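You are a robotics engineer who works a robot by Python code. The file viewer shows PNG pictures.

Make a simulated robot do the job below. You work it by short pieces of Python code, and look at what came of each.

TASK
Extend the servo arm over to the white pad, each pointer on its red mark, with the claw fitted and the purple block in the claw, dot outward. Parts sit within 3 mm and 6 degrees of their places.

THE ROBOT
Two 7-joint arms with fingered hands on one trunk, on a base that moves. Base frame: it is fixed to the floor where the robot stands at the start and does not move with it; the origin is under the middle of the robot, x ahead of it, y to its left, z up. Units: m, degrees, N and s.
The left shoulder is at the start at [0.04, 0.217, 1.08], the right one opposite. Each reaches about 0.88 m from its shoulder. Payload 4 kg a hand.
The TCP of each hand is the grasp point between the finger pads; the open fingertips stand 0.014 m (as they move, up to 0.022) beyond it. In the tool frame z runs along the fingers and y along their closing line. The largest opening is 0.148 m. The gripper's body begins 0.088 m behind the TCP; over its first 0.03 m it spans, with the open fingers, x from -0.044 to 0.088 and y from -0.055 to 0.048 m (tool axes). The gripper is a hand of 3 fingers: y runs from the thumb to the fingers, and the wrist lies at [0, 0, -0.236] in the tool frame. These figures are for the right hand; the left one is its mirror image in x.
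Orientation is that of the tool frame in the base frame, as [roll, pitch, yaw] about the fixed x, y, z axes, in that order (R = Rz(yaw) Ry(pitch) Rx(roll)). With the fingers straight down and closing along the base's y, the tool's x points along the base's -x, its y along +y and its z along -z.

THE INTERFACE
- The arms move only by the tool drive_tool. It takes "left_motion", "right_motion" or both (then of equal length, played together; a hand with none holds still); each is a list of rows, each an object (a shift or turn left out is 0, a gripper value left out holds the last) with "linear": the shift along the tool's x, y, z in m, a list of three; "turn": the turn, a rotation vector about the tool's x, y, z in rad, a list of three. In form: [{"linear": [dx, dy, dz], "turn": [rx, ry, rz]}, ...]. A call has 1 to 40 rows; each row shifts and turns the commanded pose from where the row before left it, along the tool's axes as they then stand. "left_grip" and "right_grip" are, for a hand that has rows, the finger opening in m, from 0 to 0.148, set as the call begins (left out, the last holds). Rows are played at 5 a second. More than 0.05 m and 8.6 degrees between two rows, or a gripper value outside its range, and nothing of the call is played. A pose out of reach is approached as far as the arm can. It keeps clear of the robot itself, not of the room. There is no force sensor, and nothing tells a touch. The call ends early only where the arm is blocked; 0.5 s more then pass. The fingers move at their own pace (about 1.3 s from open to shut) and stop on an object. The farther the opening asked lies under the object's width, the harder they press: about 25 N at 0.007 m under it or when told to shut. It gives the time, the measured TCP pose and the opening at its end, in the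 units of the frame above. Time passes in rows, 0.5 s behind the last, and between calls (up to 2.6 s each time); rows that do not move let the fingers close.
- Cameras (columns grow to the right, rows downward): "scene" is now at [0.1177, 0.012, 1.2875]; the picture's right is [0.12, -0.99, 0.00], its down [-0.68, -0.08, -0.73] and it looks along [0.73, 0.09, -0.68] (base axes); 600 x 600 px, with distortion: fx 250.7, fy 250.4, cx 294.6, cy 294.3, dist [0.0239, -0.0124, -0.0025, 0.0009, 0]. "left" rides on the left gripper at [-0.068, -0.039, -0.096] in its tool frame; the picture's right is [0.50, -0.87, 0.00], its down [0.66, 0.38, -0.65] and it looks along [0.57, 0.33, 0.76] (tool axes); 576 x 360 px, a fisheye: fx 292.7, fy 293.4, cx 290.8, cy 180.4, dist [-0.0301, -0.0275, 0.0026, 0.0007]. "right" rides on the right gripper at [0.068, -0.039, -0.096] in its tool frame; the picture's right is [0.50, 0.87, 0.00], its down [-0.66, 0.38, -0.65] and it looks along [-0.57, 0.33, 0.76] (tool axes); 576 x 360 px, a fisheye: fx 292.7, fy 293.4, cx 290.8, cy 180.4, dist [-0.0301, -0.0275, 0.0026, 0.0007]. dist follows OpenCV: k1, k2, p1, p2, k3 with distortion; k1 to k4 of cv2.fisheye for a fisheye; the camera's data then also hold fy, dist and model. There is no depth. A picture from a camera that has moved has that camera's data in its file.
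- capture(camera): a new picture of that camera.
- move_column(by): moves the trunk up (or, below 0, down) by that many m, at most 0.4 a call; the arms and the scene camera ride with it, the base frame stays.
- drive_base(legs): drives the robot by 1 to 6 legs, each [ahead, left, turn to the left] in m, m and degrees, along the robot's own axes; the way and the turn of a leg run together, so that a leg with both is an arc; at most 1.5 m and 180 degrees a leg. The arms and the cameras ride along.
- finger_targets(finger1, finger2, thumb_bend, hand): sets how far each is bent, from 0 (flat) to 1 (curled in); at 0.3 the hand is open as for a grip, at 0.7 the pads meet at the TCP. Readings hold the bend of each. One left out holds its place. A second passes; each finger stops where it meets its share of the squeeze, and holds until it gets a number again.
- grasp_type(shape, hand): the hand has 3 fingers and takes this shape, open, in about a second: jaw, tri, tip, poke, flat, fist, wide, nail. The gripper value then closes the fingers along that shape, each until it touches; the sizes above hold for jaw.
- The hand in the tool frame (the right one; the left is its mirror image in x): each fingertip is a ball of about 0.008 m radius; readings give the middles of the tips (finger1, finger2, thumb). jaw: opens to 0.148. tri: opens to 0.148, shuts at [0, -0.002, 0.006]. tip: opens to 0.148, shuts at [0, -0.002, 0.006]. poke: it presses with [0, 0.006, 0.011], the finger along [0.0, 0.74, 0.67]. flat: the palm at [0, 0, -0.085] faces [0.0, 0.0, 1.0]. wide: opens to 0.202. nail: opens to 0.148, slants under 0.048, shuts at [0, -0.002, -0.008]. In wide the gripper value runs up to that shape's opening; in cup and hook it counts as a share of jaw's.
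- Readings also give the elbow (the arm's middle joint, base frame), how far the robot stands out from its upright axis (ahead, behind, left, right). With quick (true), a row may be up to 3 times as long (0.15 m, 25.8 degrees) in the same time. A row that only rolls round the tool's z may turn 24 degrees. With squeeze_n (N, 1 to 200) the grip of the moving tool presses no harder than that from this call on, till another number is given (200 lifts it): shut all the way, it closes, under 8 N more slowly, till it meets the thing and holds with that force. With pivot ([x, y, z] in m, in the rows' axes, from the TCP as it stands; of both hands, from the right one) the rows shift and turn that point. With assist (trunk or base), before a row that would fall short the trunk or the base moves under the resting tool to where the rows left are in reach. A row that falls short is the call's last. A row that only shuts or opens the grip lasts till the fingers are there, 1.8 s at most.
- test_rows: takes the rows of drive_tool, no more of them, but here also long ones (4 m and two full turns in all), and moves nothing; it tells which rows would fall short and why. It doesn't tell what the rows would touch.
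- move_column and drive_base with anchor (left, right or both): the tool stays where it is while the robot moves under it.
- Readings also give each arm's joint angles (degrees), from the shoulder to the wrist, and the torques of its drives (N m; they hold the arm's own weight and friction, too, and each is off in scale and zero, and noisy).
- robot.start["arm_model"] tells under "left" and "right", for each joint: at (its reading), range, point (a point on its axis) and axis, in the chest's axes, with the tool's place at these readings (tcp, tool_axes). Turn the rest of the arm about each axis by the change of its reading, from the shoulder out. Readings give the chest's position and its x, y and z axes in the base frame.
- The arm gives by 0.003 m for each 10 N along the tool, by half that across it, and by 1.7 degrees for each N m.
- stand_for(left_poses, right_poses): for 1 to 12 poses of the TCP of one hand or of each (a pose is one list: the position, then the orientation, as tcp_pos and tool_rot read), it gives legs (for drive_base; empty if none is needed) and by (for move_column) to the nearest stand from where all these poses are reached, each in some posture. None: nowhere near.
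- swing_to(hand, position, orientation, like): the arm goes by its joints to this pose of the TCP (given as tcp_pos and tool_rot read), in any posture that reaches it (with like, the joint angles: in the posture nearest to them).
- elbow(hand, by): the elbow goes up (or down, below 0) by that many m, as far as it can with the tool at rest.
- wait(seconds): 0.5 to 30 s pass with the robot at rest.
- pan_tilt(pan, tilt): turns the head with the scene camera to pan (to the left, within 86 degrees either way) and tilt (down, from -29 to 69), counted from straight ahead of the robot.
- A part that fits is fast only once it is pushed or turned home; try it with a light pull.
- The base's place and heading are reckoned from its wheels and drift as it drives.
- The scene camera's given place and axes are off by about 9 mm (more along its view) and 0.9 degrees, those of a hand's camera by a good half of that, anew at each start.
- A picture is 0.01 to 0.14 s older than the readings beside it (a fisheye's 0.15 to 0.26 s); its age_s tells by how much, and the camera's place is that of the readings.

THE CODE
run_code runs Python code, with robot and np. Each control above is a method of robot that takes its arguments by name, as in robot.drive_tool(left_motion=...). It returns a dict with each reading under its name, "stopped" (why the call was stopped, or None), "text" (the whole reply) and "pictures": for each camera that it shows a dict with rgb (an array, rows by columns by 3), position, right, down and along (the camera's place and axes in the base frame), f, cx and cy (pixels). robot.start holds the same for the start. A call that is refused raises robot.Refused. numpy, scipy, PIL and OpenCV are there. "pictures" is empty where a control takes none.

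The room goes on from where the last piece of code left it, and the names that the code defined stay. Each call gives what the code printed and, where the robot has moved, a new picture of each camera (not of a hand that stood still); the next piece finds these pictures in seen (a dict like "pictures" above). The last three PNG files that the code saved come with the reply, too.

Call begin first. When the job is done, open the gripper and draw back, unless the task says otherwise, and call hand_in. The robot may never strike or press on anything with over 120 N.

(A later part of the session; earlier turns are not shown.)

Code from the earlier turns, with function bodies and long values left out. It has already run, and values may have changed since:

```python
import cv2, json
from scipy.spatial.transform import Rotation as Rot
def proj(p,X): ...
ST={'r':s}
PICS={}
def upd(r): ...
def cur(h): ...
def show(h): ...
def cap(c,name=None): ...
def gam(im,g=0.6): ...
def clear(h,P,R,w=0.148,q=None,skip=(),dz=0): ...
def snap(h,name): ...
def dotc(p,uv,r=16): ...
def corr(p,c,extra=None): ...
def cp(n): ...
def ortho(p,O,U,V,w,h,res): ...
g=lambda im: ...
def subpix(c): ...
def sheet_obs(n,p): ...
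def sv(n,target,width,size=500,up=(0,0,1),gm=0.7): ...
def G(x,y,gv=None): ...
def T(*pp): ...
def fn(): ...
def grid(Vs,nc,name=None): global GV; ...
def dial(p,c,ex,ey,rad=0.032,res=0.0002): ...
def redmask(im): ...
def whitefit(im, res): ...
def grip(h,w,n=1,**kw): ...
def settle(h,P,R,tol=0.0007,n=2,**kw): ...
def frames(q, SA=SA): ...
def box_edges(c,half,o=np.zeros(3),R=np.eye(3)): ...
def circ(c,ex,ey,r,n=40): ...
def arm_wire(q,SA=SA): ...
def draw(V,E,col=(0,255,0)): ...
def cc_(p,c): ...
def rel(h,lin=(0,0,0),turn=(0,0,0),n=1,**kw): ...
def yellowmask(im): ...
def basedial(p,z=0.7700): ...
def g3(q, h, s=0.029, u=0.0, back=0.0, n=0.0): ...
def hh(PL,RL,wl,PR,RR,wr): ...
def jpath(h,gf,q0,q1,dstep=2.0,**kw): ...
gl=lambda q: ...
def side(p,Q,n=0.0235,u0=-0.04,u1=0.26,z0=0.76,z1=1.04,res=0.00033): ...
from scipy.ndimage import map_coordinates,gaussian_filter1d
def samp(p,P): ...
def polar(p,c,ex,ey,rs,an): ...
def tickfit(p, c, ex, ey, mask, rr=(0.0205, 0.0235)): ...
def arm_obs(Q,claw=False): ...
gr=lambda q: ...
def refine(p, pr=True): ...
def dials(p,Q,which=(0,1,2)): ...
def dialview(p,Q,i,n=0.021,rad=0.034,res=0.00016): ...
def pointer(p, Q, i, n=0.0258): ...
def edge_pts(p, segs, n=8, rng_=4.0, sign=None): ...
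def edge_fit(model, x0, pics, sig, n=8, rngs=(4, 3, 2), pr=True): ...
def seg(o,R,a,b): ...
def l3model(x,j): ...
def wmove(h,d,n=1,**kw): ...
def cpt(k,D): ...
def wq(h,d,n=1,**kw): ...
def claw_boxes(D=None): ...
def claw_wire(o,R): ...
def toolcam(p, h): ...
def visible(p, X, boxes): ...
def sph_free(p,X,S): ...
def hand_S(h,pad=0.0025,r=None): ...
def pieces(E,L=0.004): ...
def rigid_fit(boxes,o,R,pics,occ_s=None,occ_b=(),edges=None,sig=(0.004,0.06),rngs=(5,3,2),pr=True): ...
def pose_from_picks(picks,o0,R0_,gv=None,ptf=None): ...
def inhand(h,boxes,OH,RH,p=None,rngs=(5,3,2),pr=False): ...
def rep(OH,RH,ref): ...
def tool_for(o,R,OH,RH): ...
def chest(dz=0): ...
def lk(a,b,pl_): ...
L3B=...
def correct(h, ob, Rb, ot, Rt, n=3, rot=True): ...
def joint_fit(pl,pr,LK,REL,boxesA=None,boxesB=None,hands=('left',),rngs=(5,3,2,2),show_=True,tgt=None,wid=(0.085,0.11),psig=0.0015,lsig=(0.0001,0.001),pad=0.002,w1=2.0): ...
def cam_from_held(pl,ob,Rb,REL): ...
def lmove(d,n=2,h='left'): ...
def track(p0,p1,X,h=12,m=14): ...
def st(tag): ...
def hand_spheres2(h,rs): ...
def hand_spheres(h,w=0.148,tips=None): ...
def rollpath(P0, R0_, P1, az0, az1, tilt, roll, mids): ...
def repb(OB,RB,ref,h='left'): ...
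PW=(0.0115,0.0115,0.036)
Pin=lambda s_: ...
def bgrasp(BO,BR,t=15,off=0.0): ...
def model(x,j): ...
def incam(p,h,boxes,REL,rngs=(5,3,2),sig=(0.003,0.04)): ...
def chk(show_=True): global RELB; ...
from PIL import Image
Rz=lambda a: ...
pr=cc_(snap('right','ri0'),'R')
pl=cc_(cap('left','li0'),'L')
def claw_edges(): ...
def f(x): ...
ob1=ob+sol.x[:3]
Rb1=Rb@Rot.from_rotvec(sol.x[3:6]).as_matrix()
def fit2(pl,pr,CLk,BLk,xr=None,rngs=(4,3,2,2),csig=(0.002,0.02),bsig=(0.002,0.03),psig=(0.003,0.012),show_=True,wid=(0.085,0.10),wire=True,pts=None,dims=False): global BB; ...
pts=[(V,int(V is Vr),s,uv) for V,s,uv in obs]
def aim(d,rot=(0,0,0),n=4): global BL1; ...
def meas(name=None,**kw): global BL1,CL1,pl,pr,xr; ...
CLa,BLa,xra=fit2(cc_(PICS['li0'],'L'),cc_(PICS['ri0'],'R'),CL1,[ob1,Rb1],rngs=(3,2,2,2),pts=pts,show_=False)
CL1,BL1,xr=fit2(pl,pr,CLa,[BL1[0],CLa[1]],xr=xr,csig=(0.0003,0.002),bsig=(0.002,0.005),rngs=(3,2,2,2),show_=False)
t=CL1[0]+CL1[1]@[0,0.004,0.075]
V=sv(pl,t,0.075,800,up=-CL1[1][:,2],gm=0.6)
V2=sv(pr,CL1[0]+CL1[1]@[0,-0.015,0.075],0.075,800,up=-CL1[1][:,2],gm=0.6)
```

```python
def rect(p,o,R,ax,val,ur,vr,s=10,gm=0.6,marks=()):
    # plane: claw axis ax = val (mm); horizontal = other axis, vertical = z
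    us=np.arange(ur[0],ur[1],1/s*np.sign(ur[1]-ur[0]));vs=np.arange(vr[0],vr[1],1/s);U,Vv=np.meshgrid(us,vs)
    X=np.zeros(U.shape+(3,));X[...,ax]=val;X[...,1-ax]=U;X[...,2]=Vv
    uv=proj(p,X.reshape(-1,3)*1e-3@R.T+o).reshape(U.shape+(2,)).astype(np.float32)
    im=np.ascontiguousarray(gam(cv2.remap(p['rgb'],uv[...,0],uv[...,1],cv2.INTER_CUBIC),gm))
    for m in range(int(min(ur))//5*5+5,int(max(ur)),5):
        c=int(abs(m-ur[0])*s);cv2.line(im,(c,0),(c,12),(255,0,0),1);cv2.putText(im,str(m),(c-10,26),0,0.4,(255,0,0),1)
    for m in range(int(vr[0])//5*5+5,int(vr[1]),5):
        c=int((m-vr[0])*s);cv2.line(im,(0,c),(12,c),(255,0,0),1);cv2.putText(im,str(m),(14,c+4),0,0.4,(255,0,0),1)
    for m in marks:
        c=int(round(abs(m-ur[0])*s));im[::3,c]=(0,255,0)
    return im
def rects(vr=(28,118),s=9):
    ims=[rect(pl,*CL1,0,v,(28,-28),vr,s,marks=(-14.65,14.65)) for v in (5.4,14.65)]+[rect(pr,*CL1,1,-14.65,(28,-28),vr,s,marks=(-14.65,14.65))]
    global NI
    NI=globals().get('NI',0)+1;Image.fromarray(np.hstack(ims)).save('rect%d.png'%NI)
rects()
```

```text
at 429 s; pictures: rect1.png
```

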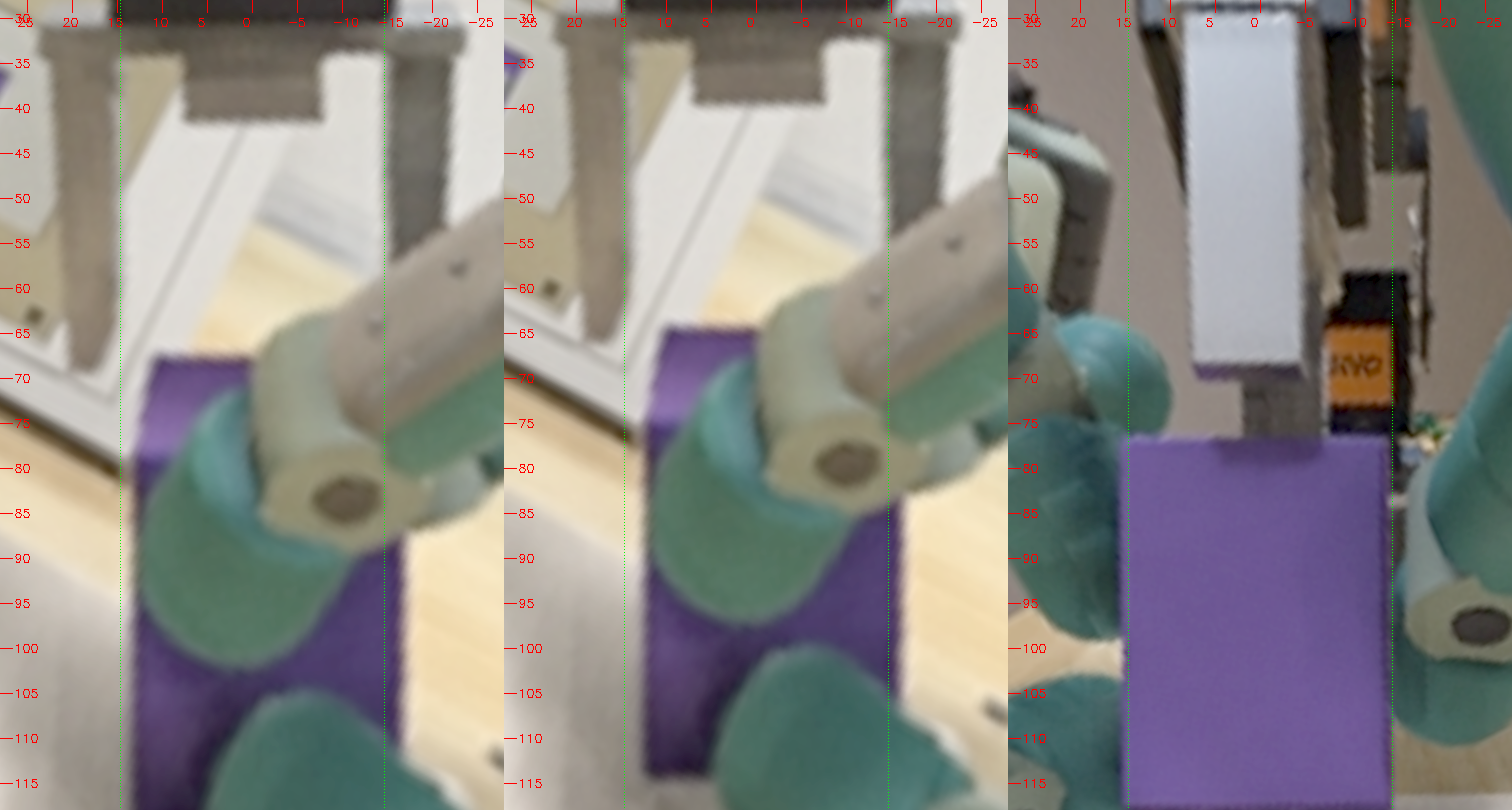

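```python
S=hand_S('right',0.001);Sh=S[:,:3]+CL1[1]@np.array([0,0.002,-0.033])
loc=(Sh-CL1[0])@CL1[1]
def dbox(loc,c,h):return np.linalg.norm(np.maximum(np.abs(loc-c)-h,0),axis=1)
print('claw',[round(float((dbox(loc,c,h)-S[:,3]).min()*1e3),1) for c,h in claw_boxes()])
print('l3',[round(float((dbox(loc+[0,0,0.0479],c,h)-S[:,3]).min()*1e3),1) for c,h in L3B])
P,R=cur('right');Ph=P+CL1[1]@np.array([0,0.002,-0.033]);print(clear('right',Ph,R,PW,skip=('l3',)),hh(*cur('left'),0.12,Ph,R,PW))
def cmove(d,n=2):
    global BL1
    dw=CL1[1]@(np.array(d)*1e-3);r=wq('right',dw,n=n);BL1=[BL1[0]+dw,BL1[1]];return r
cmove([0,1.9,-2.5],3);show('right')
meas('ri3',csig=(0.0003,0.002),bsig=(0.002,0.005),rngs=(3,2,2,2),show_=False);rects()
```

```text
claw [21.7, 10.7, 12.8, 10.5, 10.5, 9.3]
l3 [20.2, 26.7, 29.5, 54.0, 20.8]
('l2', 0.028) 0.033
right [0.695, -0.1368, 0.7753] [-177.0, 45.0, -92.4] w 0.0277 J [71.3, 50.0, -68.5, 98.6, -92.9, 74.4, 23.4] el [0.4569, -0.4781, 0.9109]
block in claw mm [-0.7  0.5 91.3] top [-0.4  0.3 71.3] deg [-0.7 -0.8 -0.6] | claw moved [-0.2 -0.1  0.1] [ 0.2  0.  -0. ] | cam [1.5 3.4 1.5] [ 0.2  -1.53  0.47] [243, 285]
at 430 s; pictures: scene, right, rect2.png
```

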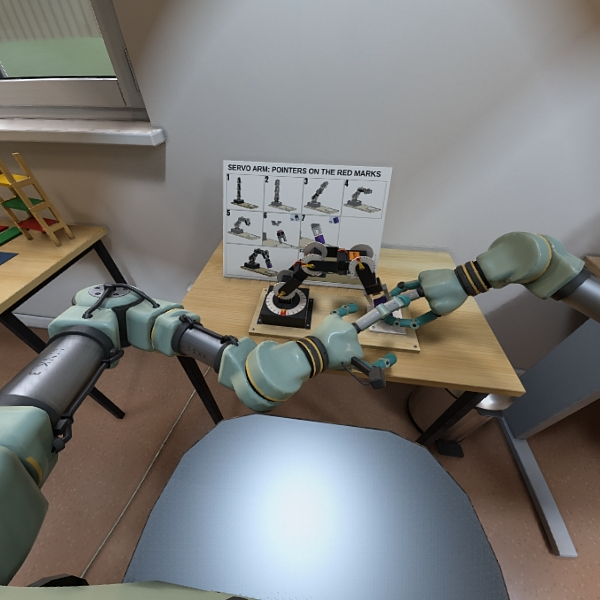

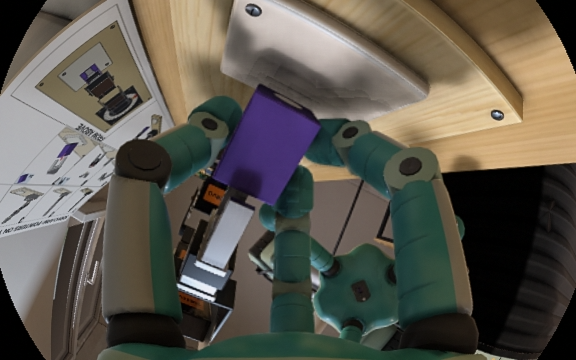

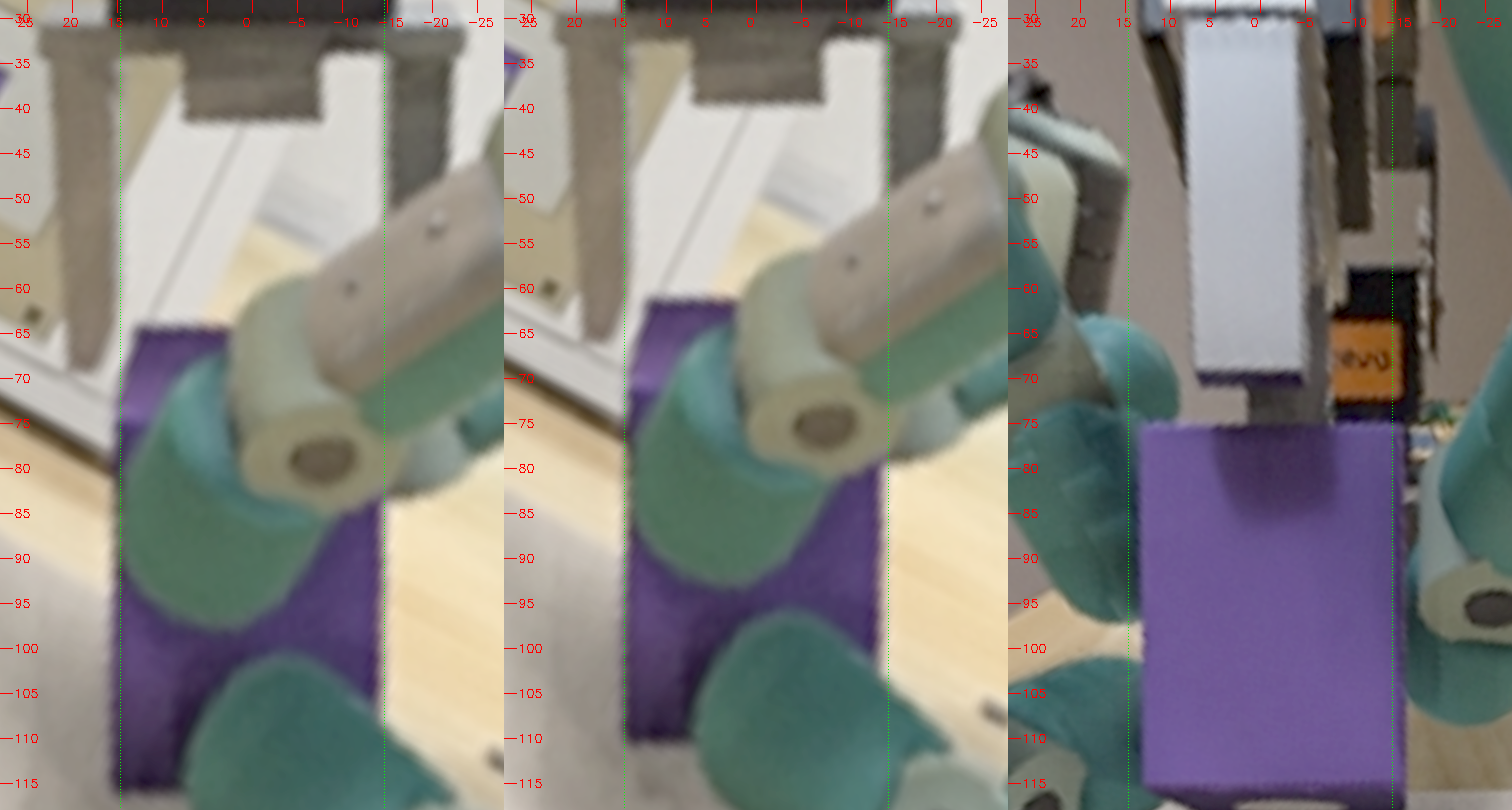

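```python
def rects(vr=(28,118),s=9):
    ims=[rect(pl,*CL1,0,v,(28,-28),vr,s,marks=(-14.65,14.65)) for v in (5.4,14.65)]+[rect(corr(pr,xr),*CL1,1,-14.65,(28,-28),vr,s,marks=(-14.65,14.65))]
    global NI
    NI=globals().get('NI',0)+1;Image.fromarray(np.hstack(ims)).save('rect%d.png'%NI)
CLref=[CL1[0].copy(),CL1[1].copy()];plref=pl
def m2(name=None):
    meas(name,csig=(0.001,0.004),bsig=(0.002,0.005),rngs=(3,2,2),show_=False)
    print('   claw vs ref',(CLref[1].T@(CL1[0]+CL1[1][:,2]*.04-CLref[0]-CLref[1][:,2]*.04)*1e3).round(1),np.degrees(Rot.from_matrix(CLref[1].T@CL1[1]).as_rotvec()).round(1),ST['r']['right_fingertips'],ST['r']['right_joint torques'])
cmove([0.6,-0.4,-3],3);m2()
cmove([0,0,-3],3);m2('ri4');rects()
```

```text
block in claw mm [-1.3  0.1 88.7] top [-1.4 -0.1 68.7] deg [-0.6  0.2 -0.2] | claw moved [ 0.6 -0.  -0.1] [ 0.1 -0.5 -0.2] | cam [0.7 0.7 2.2] [-0.26 -1.27 -0.53] [240, 285]
   claw vs ref [ 0.6 -0.  -0.1] [ 0.1 -0.5 -0.2] [[0.0113, 0.0059, 0.0054], [-0.0118, 0.0075, 0.0055], [-0.0008, -0.0343, 0.0107]] [14.74, 2.64, 5.29, 2.01, 0.48, -0.39, -0.07]
block in claw mm [-0.8  0.  85.7] top [-0.9 -0.2 65.7] deg [-0.6  0.3 -0. ] | claw moved [-0.4  0.   0.1] [ 0.  -0.1 -0.1] | cam [1.8 1.4 1.7] [-0.25 -1.43 -0.53] [228, 284]
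   claw vs ref [ 0.2 -0.   0. ] [ 0.1 -0.6 -0.3] [[0.0113, 0.0059, 0.0054], [-0.0118, 0.0075, 0.0055], [-0.0008, -0.0343, 0.0107]] [14.75, 2.9, 5.34, 1.8, 0.47, -0.39, -0.04]
at 433 s; pictures: scene, right, rect3.png
```

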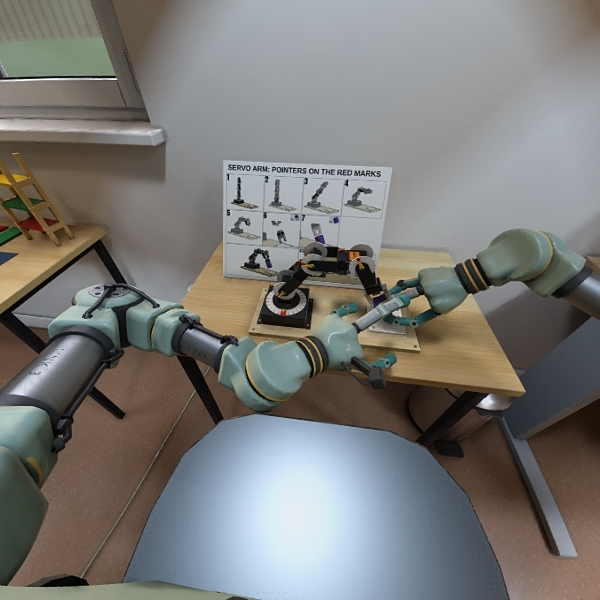

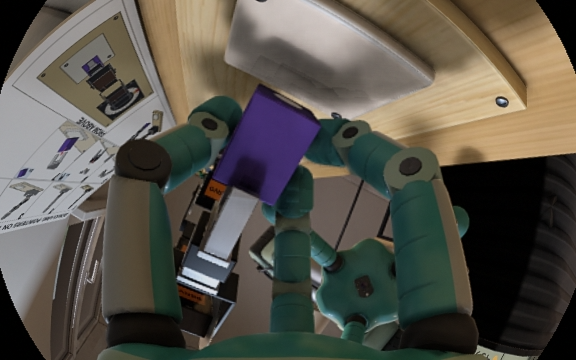

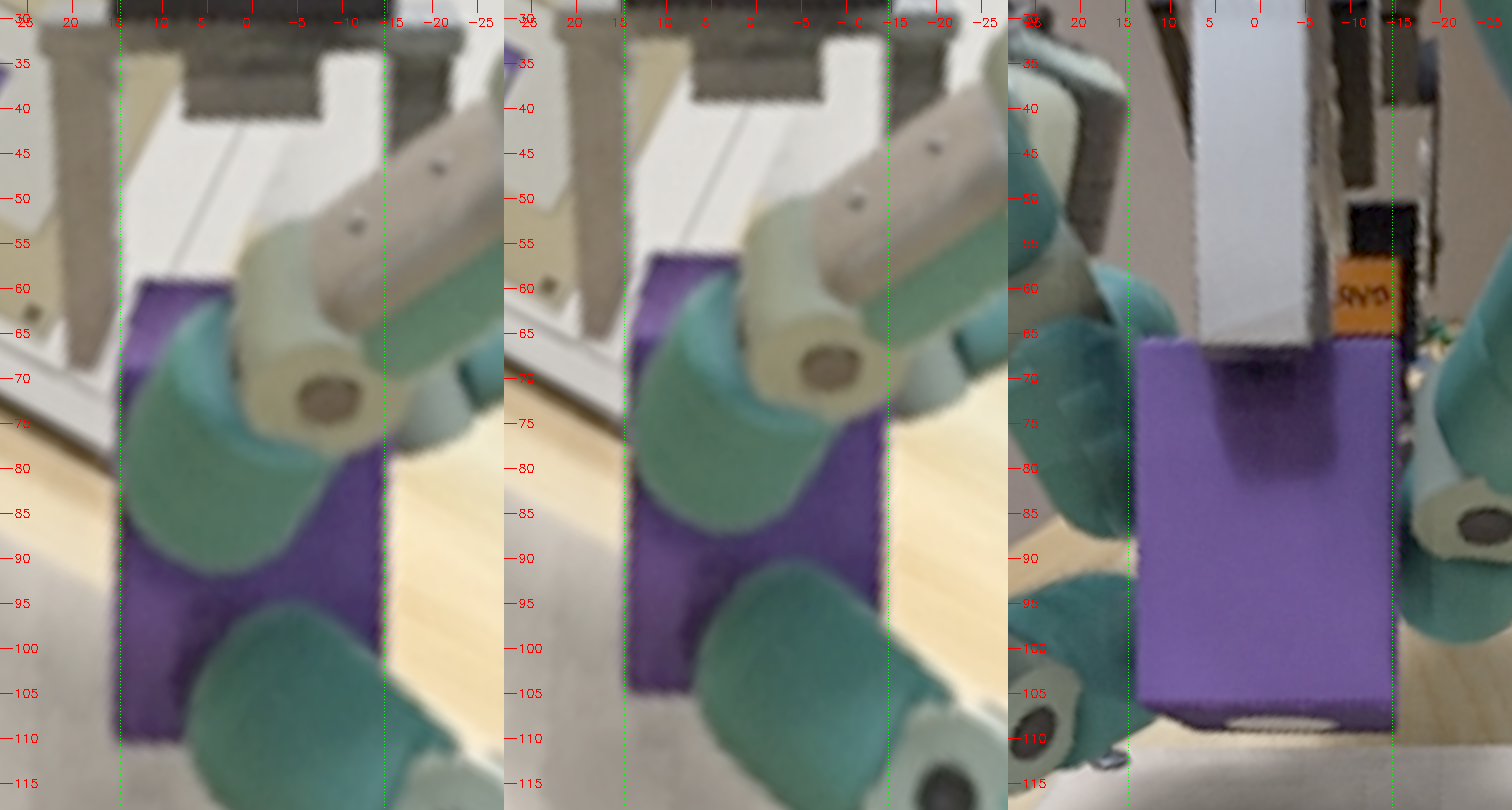

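```python
def state():
    dc=CLref[1].T@(CL1[0]+CL1[1][:,2]*.04-CLref[0]-CLref[1][:,2]*.04)*1e3;return dc,CL1[1].T@(BL1[0]-CL1[0])*1e3
dc,db=state()
aim([0,0,db[2]-2.5],(0,0,0),n=3);m2()
for i in range(3):
    dc,db=state()
    if np.abs(dc[1:]).max()>0.7:break
    cmove([0,0,-3],3);m2()
rects(vr=(20,110))
```

```text
right [0.6921, -0.1336, 0.7843] [-176.0, 44.5, -91.3] w 0.0276 J [72.3, 49.8, -68.6, 99.5, -93.4, 75.0, 24.2] el [0.4602, -0.4783, 0.9137]
block in claw mm [ 0.5 -0.1 82.8] top [ 0.6 -0.1 62.8] deg [ 0.1 -0.2 -0.2] | claw moved [ 0.2  0.  -0.2] [ 0.1  0.  -0. ] | cam [1.9 2.  1.2] [-0.14 -1.23 -0.28] [236, 279]
   claw vs ref [ 0.4 -0.  -0.1] [ 0.2 -0.6 -0.4] [[0.0113, 0.0059, 0.0054], [-0.0118, 0.0075, 0.0055], [-0.0008, -0.0343, 0.0107]] [14.57, 3.32, 5.42, 1.57, 0.45, -0.4, -0.05]
block in claw mm [-1.5 -0.1 81. ] top [-1.2 -0.3 61. ] deg [-0.8 -0.8  0.3] | claw moved [0.2 0.1 0.2] [ 0.1  0.4 -0.3] | cam [-0.8  3.3 -0.9] [ 0.49 -0.53  0.24] [234, 248]
   claw vs ref [0.6 0.1 0.1] [ 0.3 -0.2 -0.7] [[0.0113, 0.0059, 0.0054], [-0.0118, 0.0075, 0.0055], [-0.0008, -0.0343, 0.0107]] [14.89, 2.65, 5.3, 1.71, 0.45, -0.39, -0.06]
block in claw mm [-0.9 -0.5 77.3] top [-0.5 -0.5 57.3] deg [-0.1 -1.1  0.7] | claw moved [0.  0.  0.1] [-0.3  0.2 -0.2] | cam [ 0.6 -0.3  2.3] [-0.98 -1.16  0.39] [218, 253]
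   claw vs ref [0.6 0.2 0.1] [ 0.  -0.  -0.9] [[0.0113, 0.0059, 0.0054], [-0.0118, 0.0075, 0.0055], [-0.0008, -0.0343, 0.0107]] [15.14, 2.29, 5.37, 1.69, 0.46, -0.41, -0.06]
block in claw mm [-1.3 -0.5 74. ] top [-0.9 -0.5 54. ] deg [ 0.1 -1.2  0.8] | claw moved [ 0.2  0.2 -0. ] [-0.   0.1 -0.2] | cam [ 0.6 -0.7  1.7] [-1.02 -0.94  0.42] [221, 258]
   claw vs ref [0.8 0.4 0.1] [-0.   0.1 -1.1] [[0.0113, 0.0059, 0.0054], [-0.0118, 0.0075, 0.0055], [-0.0008, -0.0343, 0.0107]] [14.8, 3.14, 5.31, 1.65, 0.44, -0.4, -0.05]
at 439 s; pictures: scene, right, rect4.png
```

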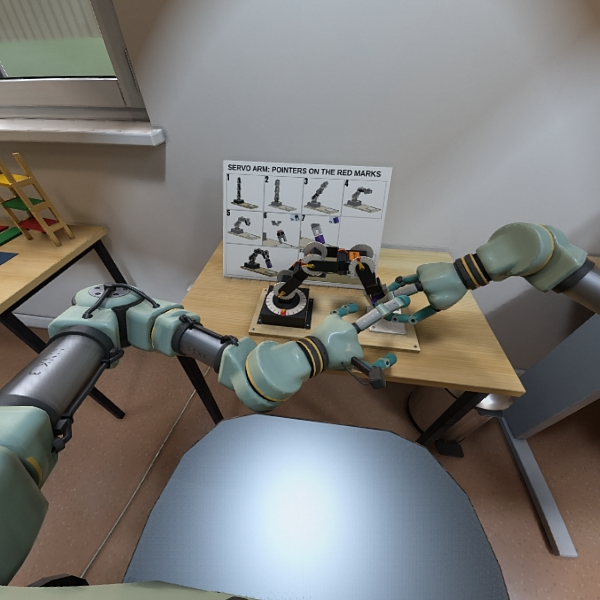

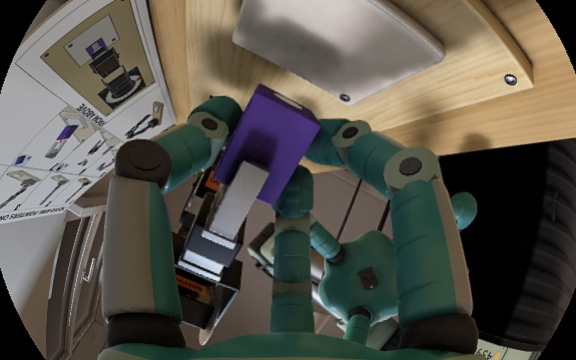

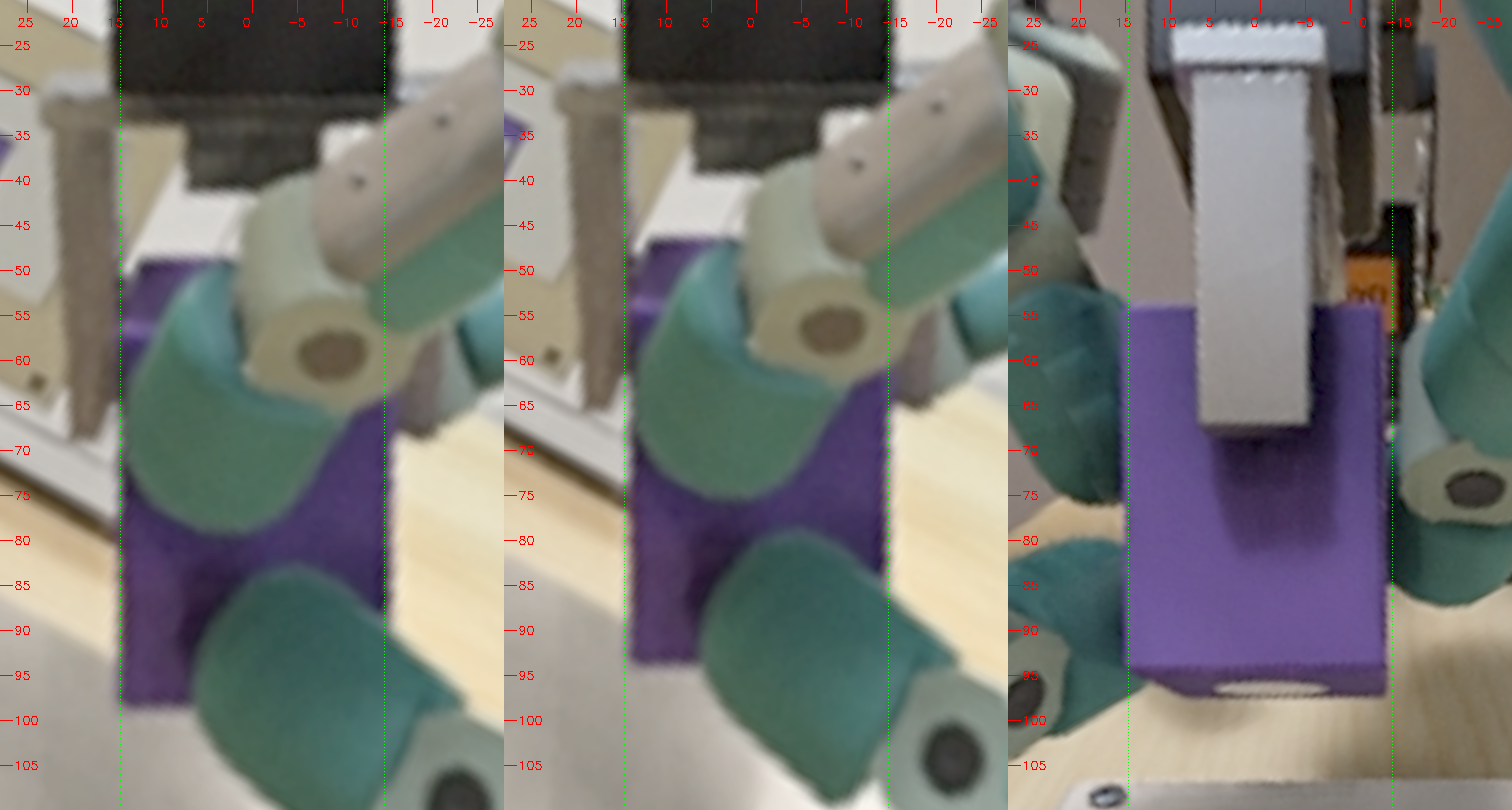

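```python
for d in ([0.3,0.3,-3.5],[0,0,-3.5],[0,0,-3]):
    dc,db=state()
    if np.abs(dc[1:]).max()>1.0:break
    cmove(d,3);m2()
    print('   track',track(plref,pl,CLref[0]+CLref[1]@[0.012,0.014,0.012]))
rects(vr=(15,105))
```

```text
block in claw mm [-0.7 -0.3 70.1] top [-0.3 -0.3 50.2] deg [-0.1 -1.3  1.4] | claw moved [0.1 0.1 0.2] [ 0.1  0.  -0.3] | cam [-0.2 -1.9  3.1] [-1.1  -0.92  0.79] [199, 209]
   claw vs ref [0.9 0.5 0.3] [ 0.   0.1 -1.4] [[0.0113, 0.0059, 0.0054], [-0.0118, 0.0075, 0.0055], [-0.0008, -0.0343, 0.0107]] [14.73, 2.4, 5.31, 1.6, 0.47, -0.42, -0.05]
   track (array([-0. , -0.1, -0.4]), 1.0)
block in claw mm [ 0.2  0.  66.5] top [ 0.3  0.1 46.5] deg [ 0.3 -0.3  0.8] | claw moved [-0.7 -0.1 -0.3] [ 0.  -0.6  0.1] | cam [-0.5  2.   0.9] [ 0.25 -0.84 -0.53] [190, 252]
   claw vs ref [ 0.2  0.4 -0. ] [ 0.  -0.5 -1.2] [[0.0113, 0.0059, 0.0054], [-0.0118, 0.0075, 0.0055], [-0.0008, -0.0343, 0.0107]] [14.96, 2.8, 5.25, 1.7, 0.45, -0.41, -0.04]
   track (array([-0. , -0.1, -0.4]), 1.0)
block in claw mm [ 0.4  0.1 63.4] top [ 0.1  0.2 43.4] deg [0.2 0.9 0.5] | claw moved [0.1 0.1 0.2] [ 0.  -0.4  0. ] | cam [-2.3  1.   3.9] [ 0.03 -0.62 -1.08] [182, 242]
   claw vs ref [0.3 0.5 0.2] [ 0.  -0.9 -1.2] [[0.0113, 0.0059, 0.0054], [-0.0118, 0.0075, 0.0055], [-0.0008, -0.0343, 0.0107]] [14.97, 1.59, 5.24, 1.91, 0.59, -0.45, -0.05]
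   track (array([-0.1, -0. , -0.7]), 1.0)
at 443 s; pictures: scene, right, rect5.png
```

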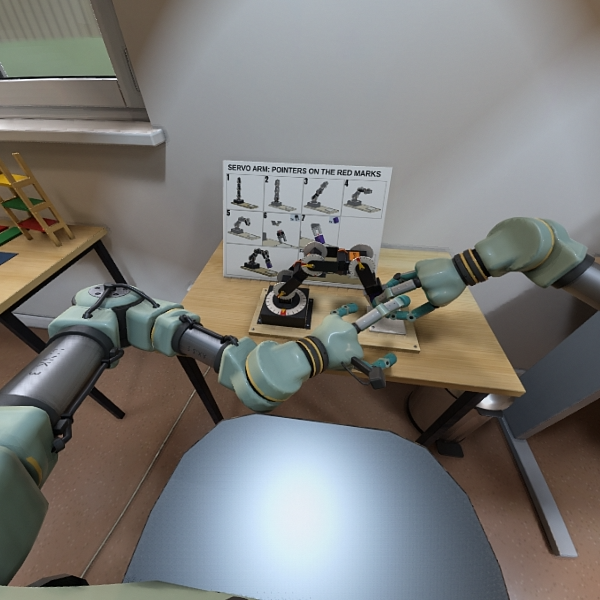

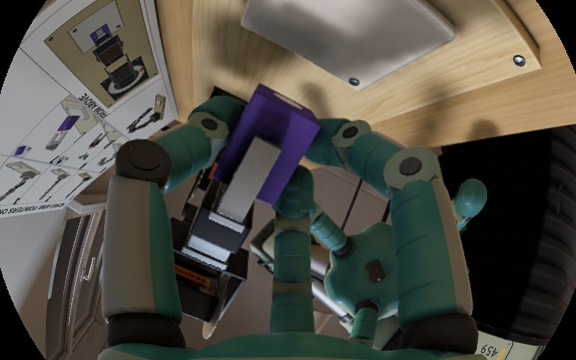

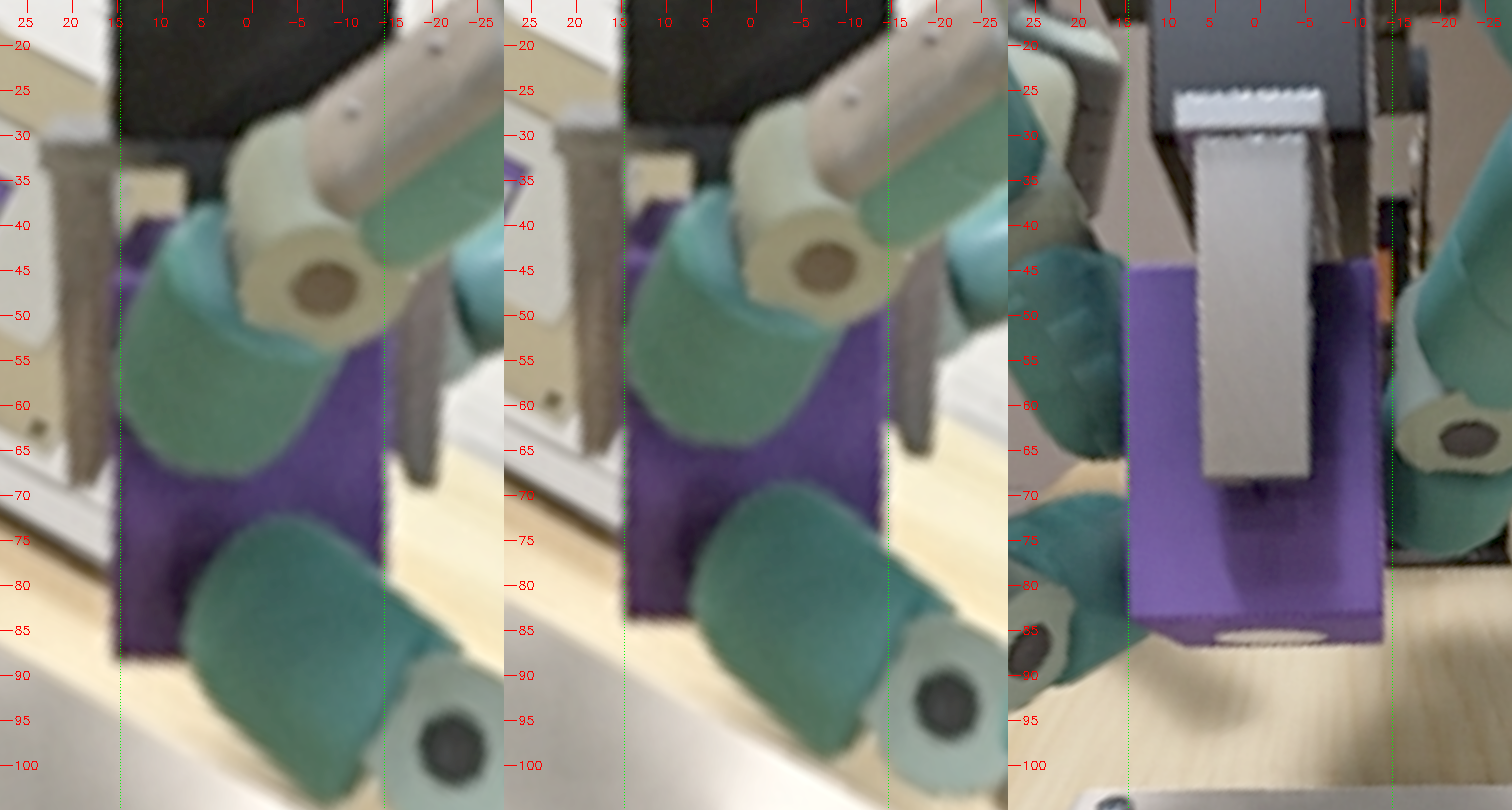

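```python
def trk():
    a=track(plref,pl,CLref[0]+CLref[1]@[0.012,0.014,0.012]);b=track(plb,pl,Xb,h=7,m=10);c=track(plref,pl,np.array([0.83,0.02,0.80]))
    print('   claw',(CLref[1].T@a[0]).round(1),'block',None if b is None else (CLref[1].T@b[0]).round(1),'sheet',c and c[0],ST['r']['right_tcp_pos'],ST['r']['right_fingertips'])
    return CLref[1].T@a[0]
plb=pl;Xb=BL1[0]+BL1[1]@[0.01465,0.01465,0.02];a0=trk()
for i in range(3):
    cmove([0,0,-1.2],2);m2();a=trk()
    if a[2]-a0[2]<-0.6:break
rects(vr=(15,105))
```

```text
claw [0.1 0.3 0.6] block [0. 0. 0.] sheet [ 0.  -0.1  0. ] [0.6928, -0.1237, 0.7995] [[0.0113, 0.0059, 0.0054], [-0.0118, 0.0075, 0.0055], [-0.0008, -0.0343, 0.0107]]
block in claw mm [ 0.1 -0.1 62.8] top [-0.3 -0.  42.8] deg [0.2 1.4 0.4] | claw moved [ 0.6 -0.1 -0.2] [ 0.1 -0.2 -0. ] | cam [-1.4  1.3  3.3] [ 0.03 -0.6  -0.92] [184, 242]
   claw vs ref [0.8 0.4 0.1] [ 0.1 -1.1 -1.3] [[0.0113, 0.0059, 0.0054], [-0.0114, 0.006, 0.0048], [0.0001, -0.0348, 0.011]] [15.82, 1.97, 5.55, 2.18, 0.81, -0.43, -0.05]
   claw [-0.   0.2  0.4] block [-0.3 -0.1 -0.6] sheet [ 0.  -0.1  0. ] [0.6921, -0.123, 0.801] [[0.0113, 0.0059, 0.0054], [-0.0114, 0.006, 0.0048], [0.0001, -0.0348, 0.011]]
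block in claw mm [-0.5 -0.3 62.9] top [-1.  -0.2 42.9] deg [0.3 1.3 0.1] | claw moved [-0.1  0.1  0.2] [-0.1  0.1  0.1] | cam [-2.2  0.   3.2] [-0.25 -0.55 -0.73] [187, 242]
   claw vs ref [0.7 0.5 0.2] [ 0.  -1.  -1.2] [[0.0113, 0.0059, 0.0054], [-0.0114, 0.006, 0.0048], [0.0001, -0.0348, 0.011]] [16.75, 1.46, 6.48, 2.17, 1.02, -0.82, -0.09]
   claw [0.1 0.3 0.5] block [-0.3 -0.2 -0.7] sheet [ 0.  -0.1  0.1] [0.692, -0.1231, 0.8015] [[0.0113, 0.0059, 0.0054], [-0.0114, 0.006, 0.0048], [0.0001, -0.0348, 0.011]]
block in claw mm [-0.5 -0.4 62.3] top [-0.9 -0.4 42.3] deg [-0.   1.   0.2] | claw moved [ 0.5 -0.2 -0.4] [0.1 0.2 0. ] | cam [-0.7 -0.4  0.4] [-0.91 -0.61 -0.54] [185, 246]
   claw vs ref [ 1.2  0.4 -0.1] [ 0.1 -0.8 -1.2] [[0.0119, 0.0057, 0.0064], [-0.0114, 0.006, 0.0048], [0.0001, -0.0348, 0.011]] [17.26, 0.5, 6.57, 2.75, 1.34, -1.14, -0.1]
   claw [0.  0.1 0. ] block [-0.4 -0.3 -0.8] sheet [ 0.  -0.   0.1] [0.6912, -0.1237, 0.8019] [[0.0119, 0.0057, 0.0064], [-0.0114, 0.006, 0.0048], [0.0001, -0.0348, 0.011]]
at 447 s; pictures: scene, rect6.png
```

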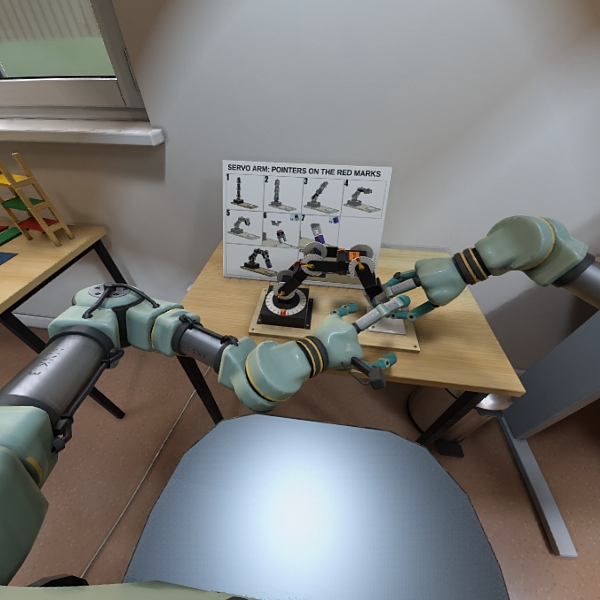

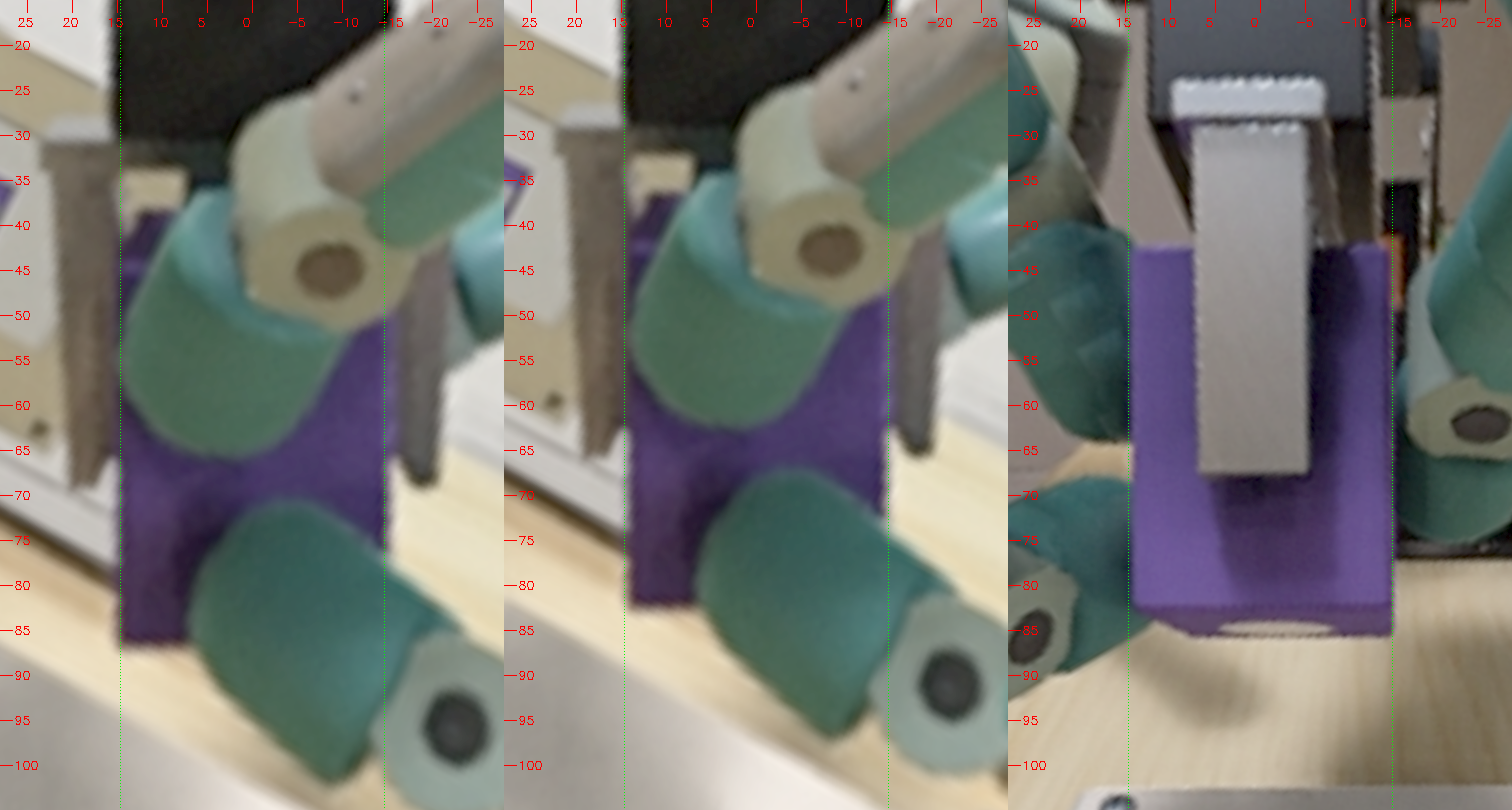

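```python
for d in (2.0,1.5,1.5,1.2):
    cmove([0,0,d],2);BL1=[BL1[0]-CL1[1][:,2]*d*1e-3*0.7,BL1[1]];m2();a=trk()
rects(vr=(15,105))
```

```text
block in claw mm [-0.2 -0.1 62.3] top [-0.4 -0.1 42.3] deg [ 0.1  0.5 -0.3] | claw moved [-1.1 -0.2  0.2] [0.1 0.3 0.1] | cam [-0.3  0.1  1.4] [-0.72 -0.9  -0.2 ] [185, 254]
   claw vs ref [0.  0.1 0. ] [ 0.2 -0.5 -1.1] [[0.0119, 0.0061, 0.0052], [-0.0114, 0.006, 0.0048], [0.0001, -0.0348, 0.011]] [15.07, 2.4, 5.61, 1.43, 0.34, -0.68, -0.08]
   claw [ 0.  -0.1 -0.2] block [-0.6 -0.7 -1. ] sheet [-0.  0.  0.] [0.6922, -0.1236, 0.8025] [[0.0119, 0.0061, 0.0052], [-0.0114, 0.006, 0.0048], [0.0001, -0.0348, 0.011]]
block in claw mm [-0.3  0.1 62.9] top [-0.6  0.2 42.9] deg [ 0.3  0.7 -0.3] | claw moved [ 0.1 -0.1 -0.4] [ 0.  -0.1 -0.1] | cam [-1.   2.8  2.1] [ 0.04 -0.75 -0.17] [190, 241]
   claw vs ref [ 0.1  0.  -0.4] [ 0.2 -0.7 -1.1] [[0.0106, 0.006, 0.0047], [-0.0114, 0.006, 0.0048], [0.0001, -0.0348, 0.011]] [13.65, 3.69, 4.49, 0.93, -0.16, 0.0, -0.03]
   claw [ 0.  -0.1 -0.3] block [-0.5 -0.6 -0.9] sheet [-0.   0.4  0.4] [0.6928, -0.1237, 0.8003] [[0.0106, 0.006, 0.0047], [-0.0114, 0.006, 0.0048], [0.0001, -0.0348, 0.011]]
block in claw mm [-0.2 -0.1 62.3] top [-0.4 -0.  42.3] deg [ 0.1  0.6 -0.3] | claw moved [0.5 0.5 0.9] [-0.1  0.  -0. ] | cam [0.1 1.1 1.3] [-0.67 -0.51 -0.39] [187, 248]
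   claw vs ref [0.6 0.5 0.6] [ 0.1 -0.7 -1.2] [[0.0106, 0.006, 0.0047], [-0.0114, 0.006, 0.0048], [0.0001, -0.0348, 0.011]] [13.54, 4.19, 4.39, 1.21, -0.08, 0.35, 0.01]
   claw [0.1 0.4 0.8] block [-0.2 -0.2 -0.4] sheet [-0.   0.3  0.4] [0.692, -0.1239, 0.7995] [[0.0106, 0.006, 0.0047], [-0.0114, 0.006, 0.0048], [0.0001, -0.0348, 0.011]]
block in claw mm [-0.  -0.2 62.8] top [-0.2 -0.  42.8] deg [ 0.5  0.6 -0.3] | claw moved [-1.1 -0.   0. ] [ 0.  -0.1 -0.4] | cam [4.6 3.5 2. ] [ 0.48 -2.89 -0.39] [188, 118]
   claw vs ref [-0.5  0.5  0.6] [ 0.2 -0.7 -1.6] [[0.0106, 0.006, 0.0047], [-0.0114, 0.006, 0.0048], [0.0001, -0.0348, 0.011]] [15.7, 2.81, 5.48, 1.28, 0.3, -0.42, -0.04]
   claw [0.1 0.1 0.6] block [ 0.7 -1.4  1.7] sheet [-0.   0.2  0.4] [0.6928, -0.1257, 0.7985] [[0.0106, 0.006, 0.0047], [-0.0114, 0.006, 0.0048], [0.0001, -0.0348, 0.011]]
at 451 s; pictures: scene, right, rect7.png
```

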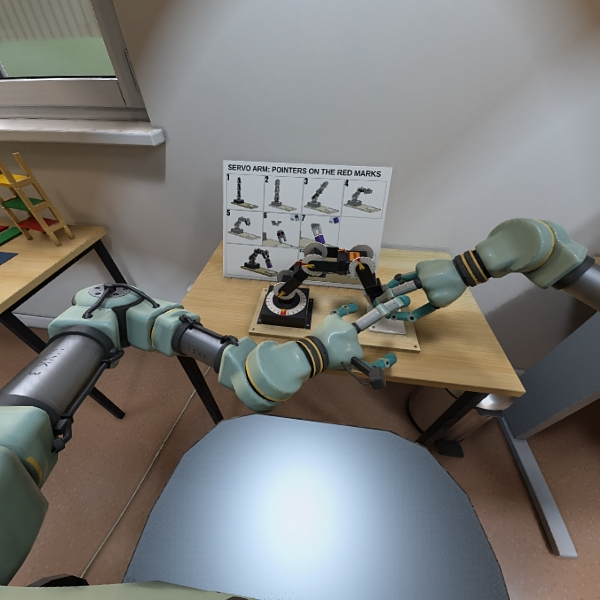

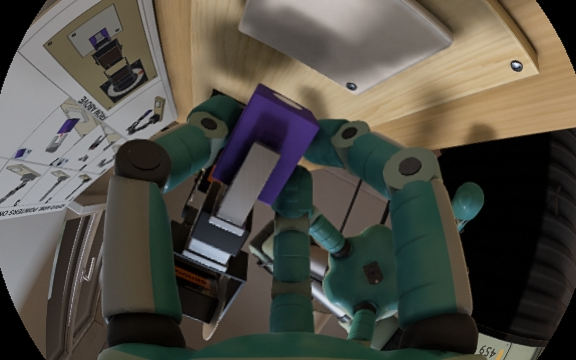

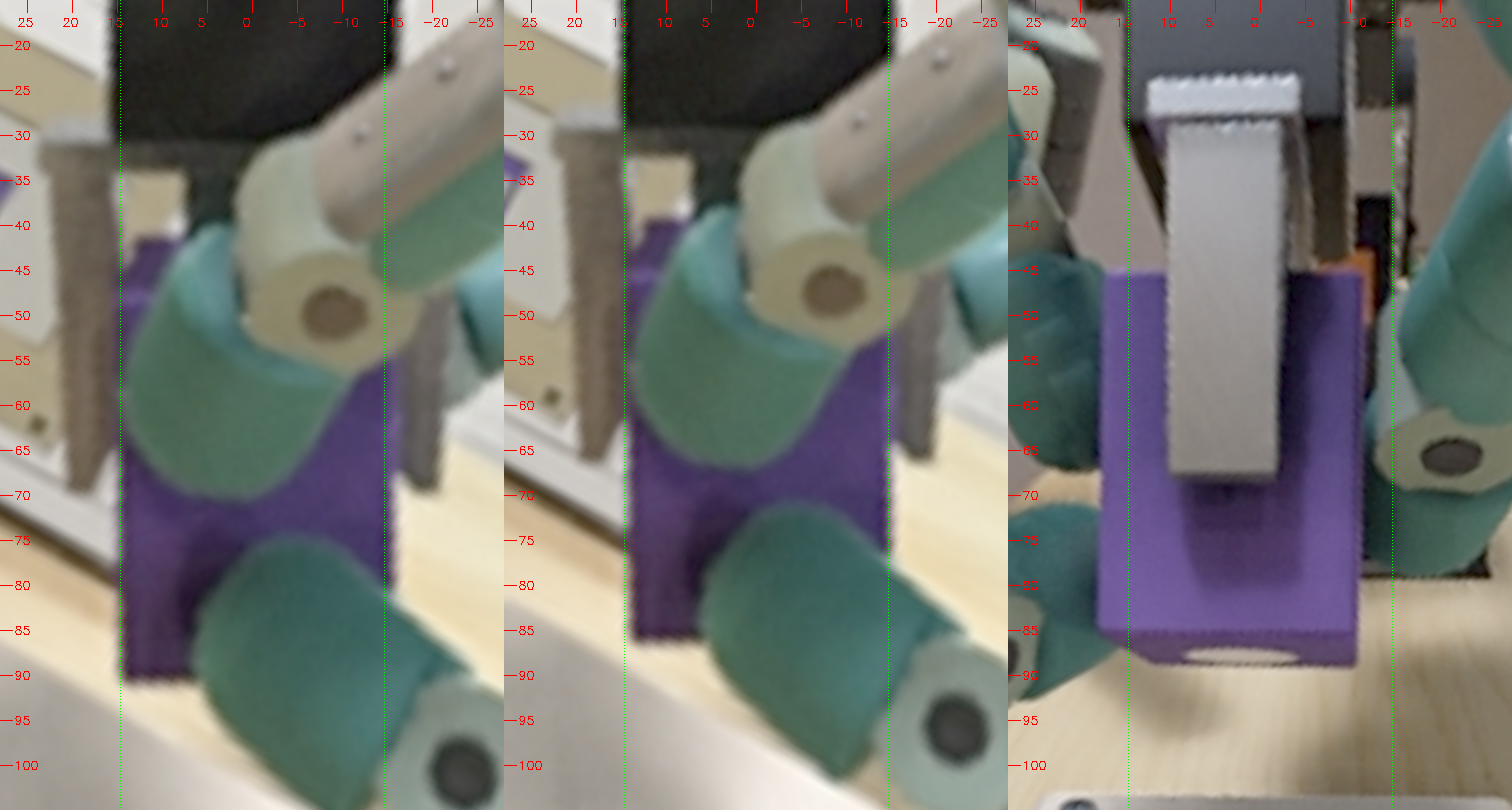

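```python
def prof(p,xp,us,z0,z1):
    zs=np.arange(z0,z1,0.05);X=np.array([[[xp,u,z] for z in zs] for u in us])*1e-3
    uv=proj(p,X.reshape(-1,3)@CLref[1].T+CLref[0]);g=p['rgb'].astype(float).mean(2)
    I=map_coordinates(g,[uv[:,1],uv[:,0]],order=1).reshape(len(us),-1).mean(0);return zs,I
def edgez(p,xp,us,z0,z1,sg=1):
    zs,I=prof(p,xp,us,z0,z1);d=gaussian_filter1d(I,8,order=1)*sg;j=d.argmax();w=np.clip(d[max(0,j-25):j+26]-d[j]*0.3,0,None);return float((zs[max(0,j-25):j+26]*w).sum()/w.sum())
def depth(p):
    b=edgez(p,14.65,np.linspace(8.5,12.5,9),76,94,1);c=edgez(p,15,np.linspace(11.5,14,6),4,15,-1);pl_=edgez(p,-7.7,np.linspace(9,13,8),29,37.5,1)
    return b,c,pl_
def rd(tag=''):
    global pl
    upd(robot.wait(seconds=0.5));pl=cc_(cap('left'),'L');b,c,q=depth(pl);a=track(plref,pl,CLref[0]+CLref[1]@[0.012,0.014,0.012]);a=CLref[1].T@a[0];r=ST['r']
    print(tag,'bottom %.2f plate %.2f | b-plate %.2f b-track %.2f'%(b,q,b-q,b-a[2]),'claw',a.round(1),'tq',r['right_joint torques'][3:6],'tcp',(CLref[1].T@(np.array(r['right_tcp_pos'])-CLref[0])*1e3).round(1));LOG.append(pl);return b-a[2],a
LOG=[]
print(depth(plb))
rd('now')
for i,d in enumerate(([0,0.4,-1.2],[0,0,-1],[0,0,-1],[0,0,-1],[0,0,-1],[0,0,-1])):
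    cmove(d,2);b,a=rd(i)
    if a[2]<-1.0:break
```

```text
(84.64801115074262, 11.361050553159677, 36.49235490656554)
now bottom 86.70 plate 36.69 | b-plate 50.01 b-track 85.99 claw [0.1 0.2 0.7] tq [1.52, 0.34, -0.46] tcp [15.6 -6.2 66.5]
0 bottom 86.34 plate 36.71 | b-plate 49.63 b-track 85.63 claw [0.1 0.2 0.7] tq [1.81, 0.45, -0.41] tcp [17.1 -4.6 66.6]
1 bottom 85.32 plate 36.72 | b-plate 48.60 b-track 84.56 claw [0.1 0.1 0.8] tq [1.65, 0.44, -0.45] tcp [16.3 -5.6 65.7]
2 bottom 83.72 plate 36.74 | b-plate 46.98 b-track 83.01 claw [0.1 0.2 0.7] tq [1.85, 0.43, -0.43] tcp [15.  -5.  64.9]
3 bottom 83.68 plate 36.74 | b-plate 46.95 b-track 82.92 claw [0.1 0.1 0.8] tq [2.18, 0.88, -0.76] tcp [15.8 -4.3 63.9]
4 bottom 84.46 plate 34.62 | b-plate 49.84 b-track 82.85 claw [ 0.1 -0.   1.6] tq [2.53, 1.1, -0.83] tcp [15.8 -3.9 63.5]
5 bottom 84.41 plate 36.97 | b-plate 47.44 b-track 82.57 claw [0.1 0.  1.8] tq [2.98, 1.42, -1.01] tcp [15.9 -4.6 62.9]
at 458 s; pictures: scene, right
```

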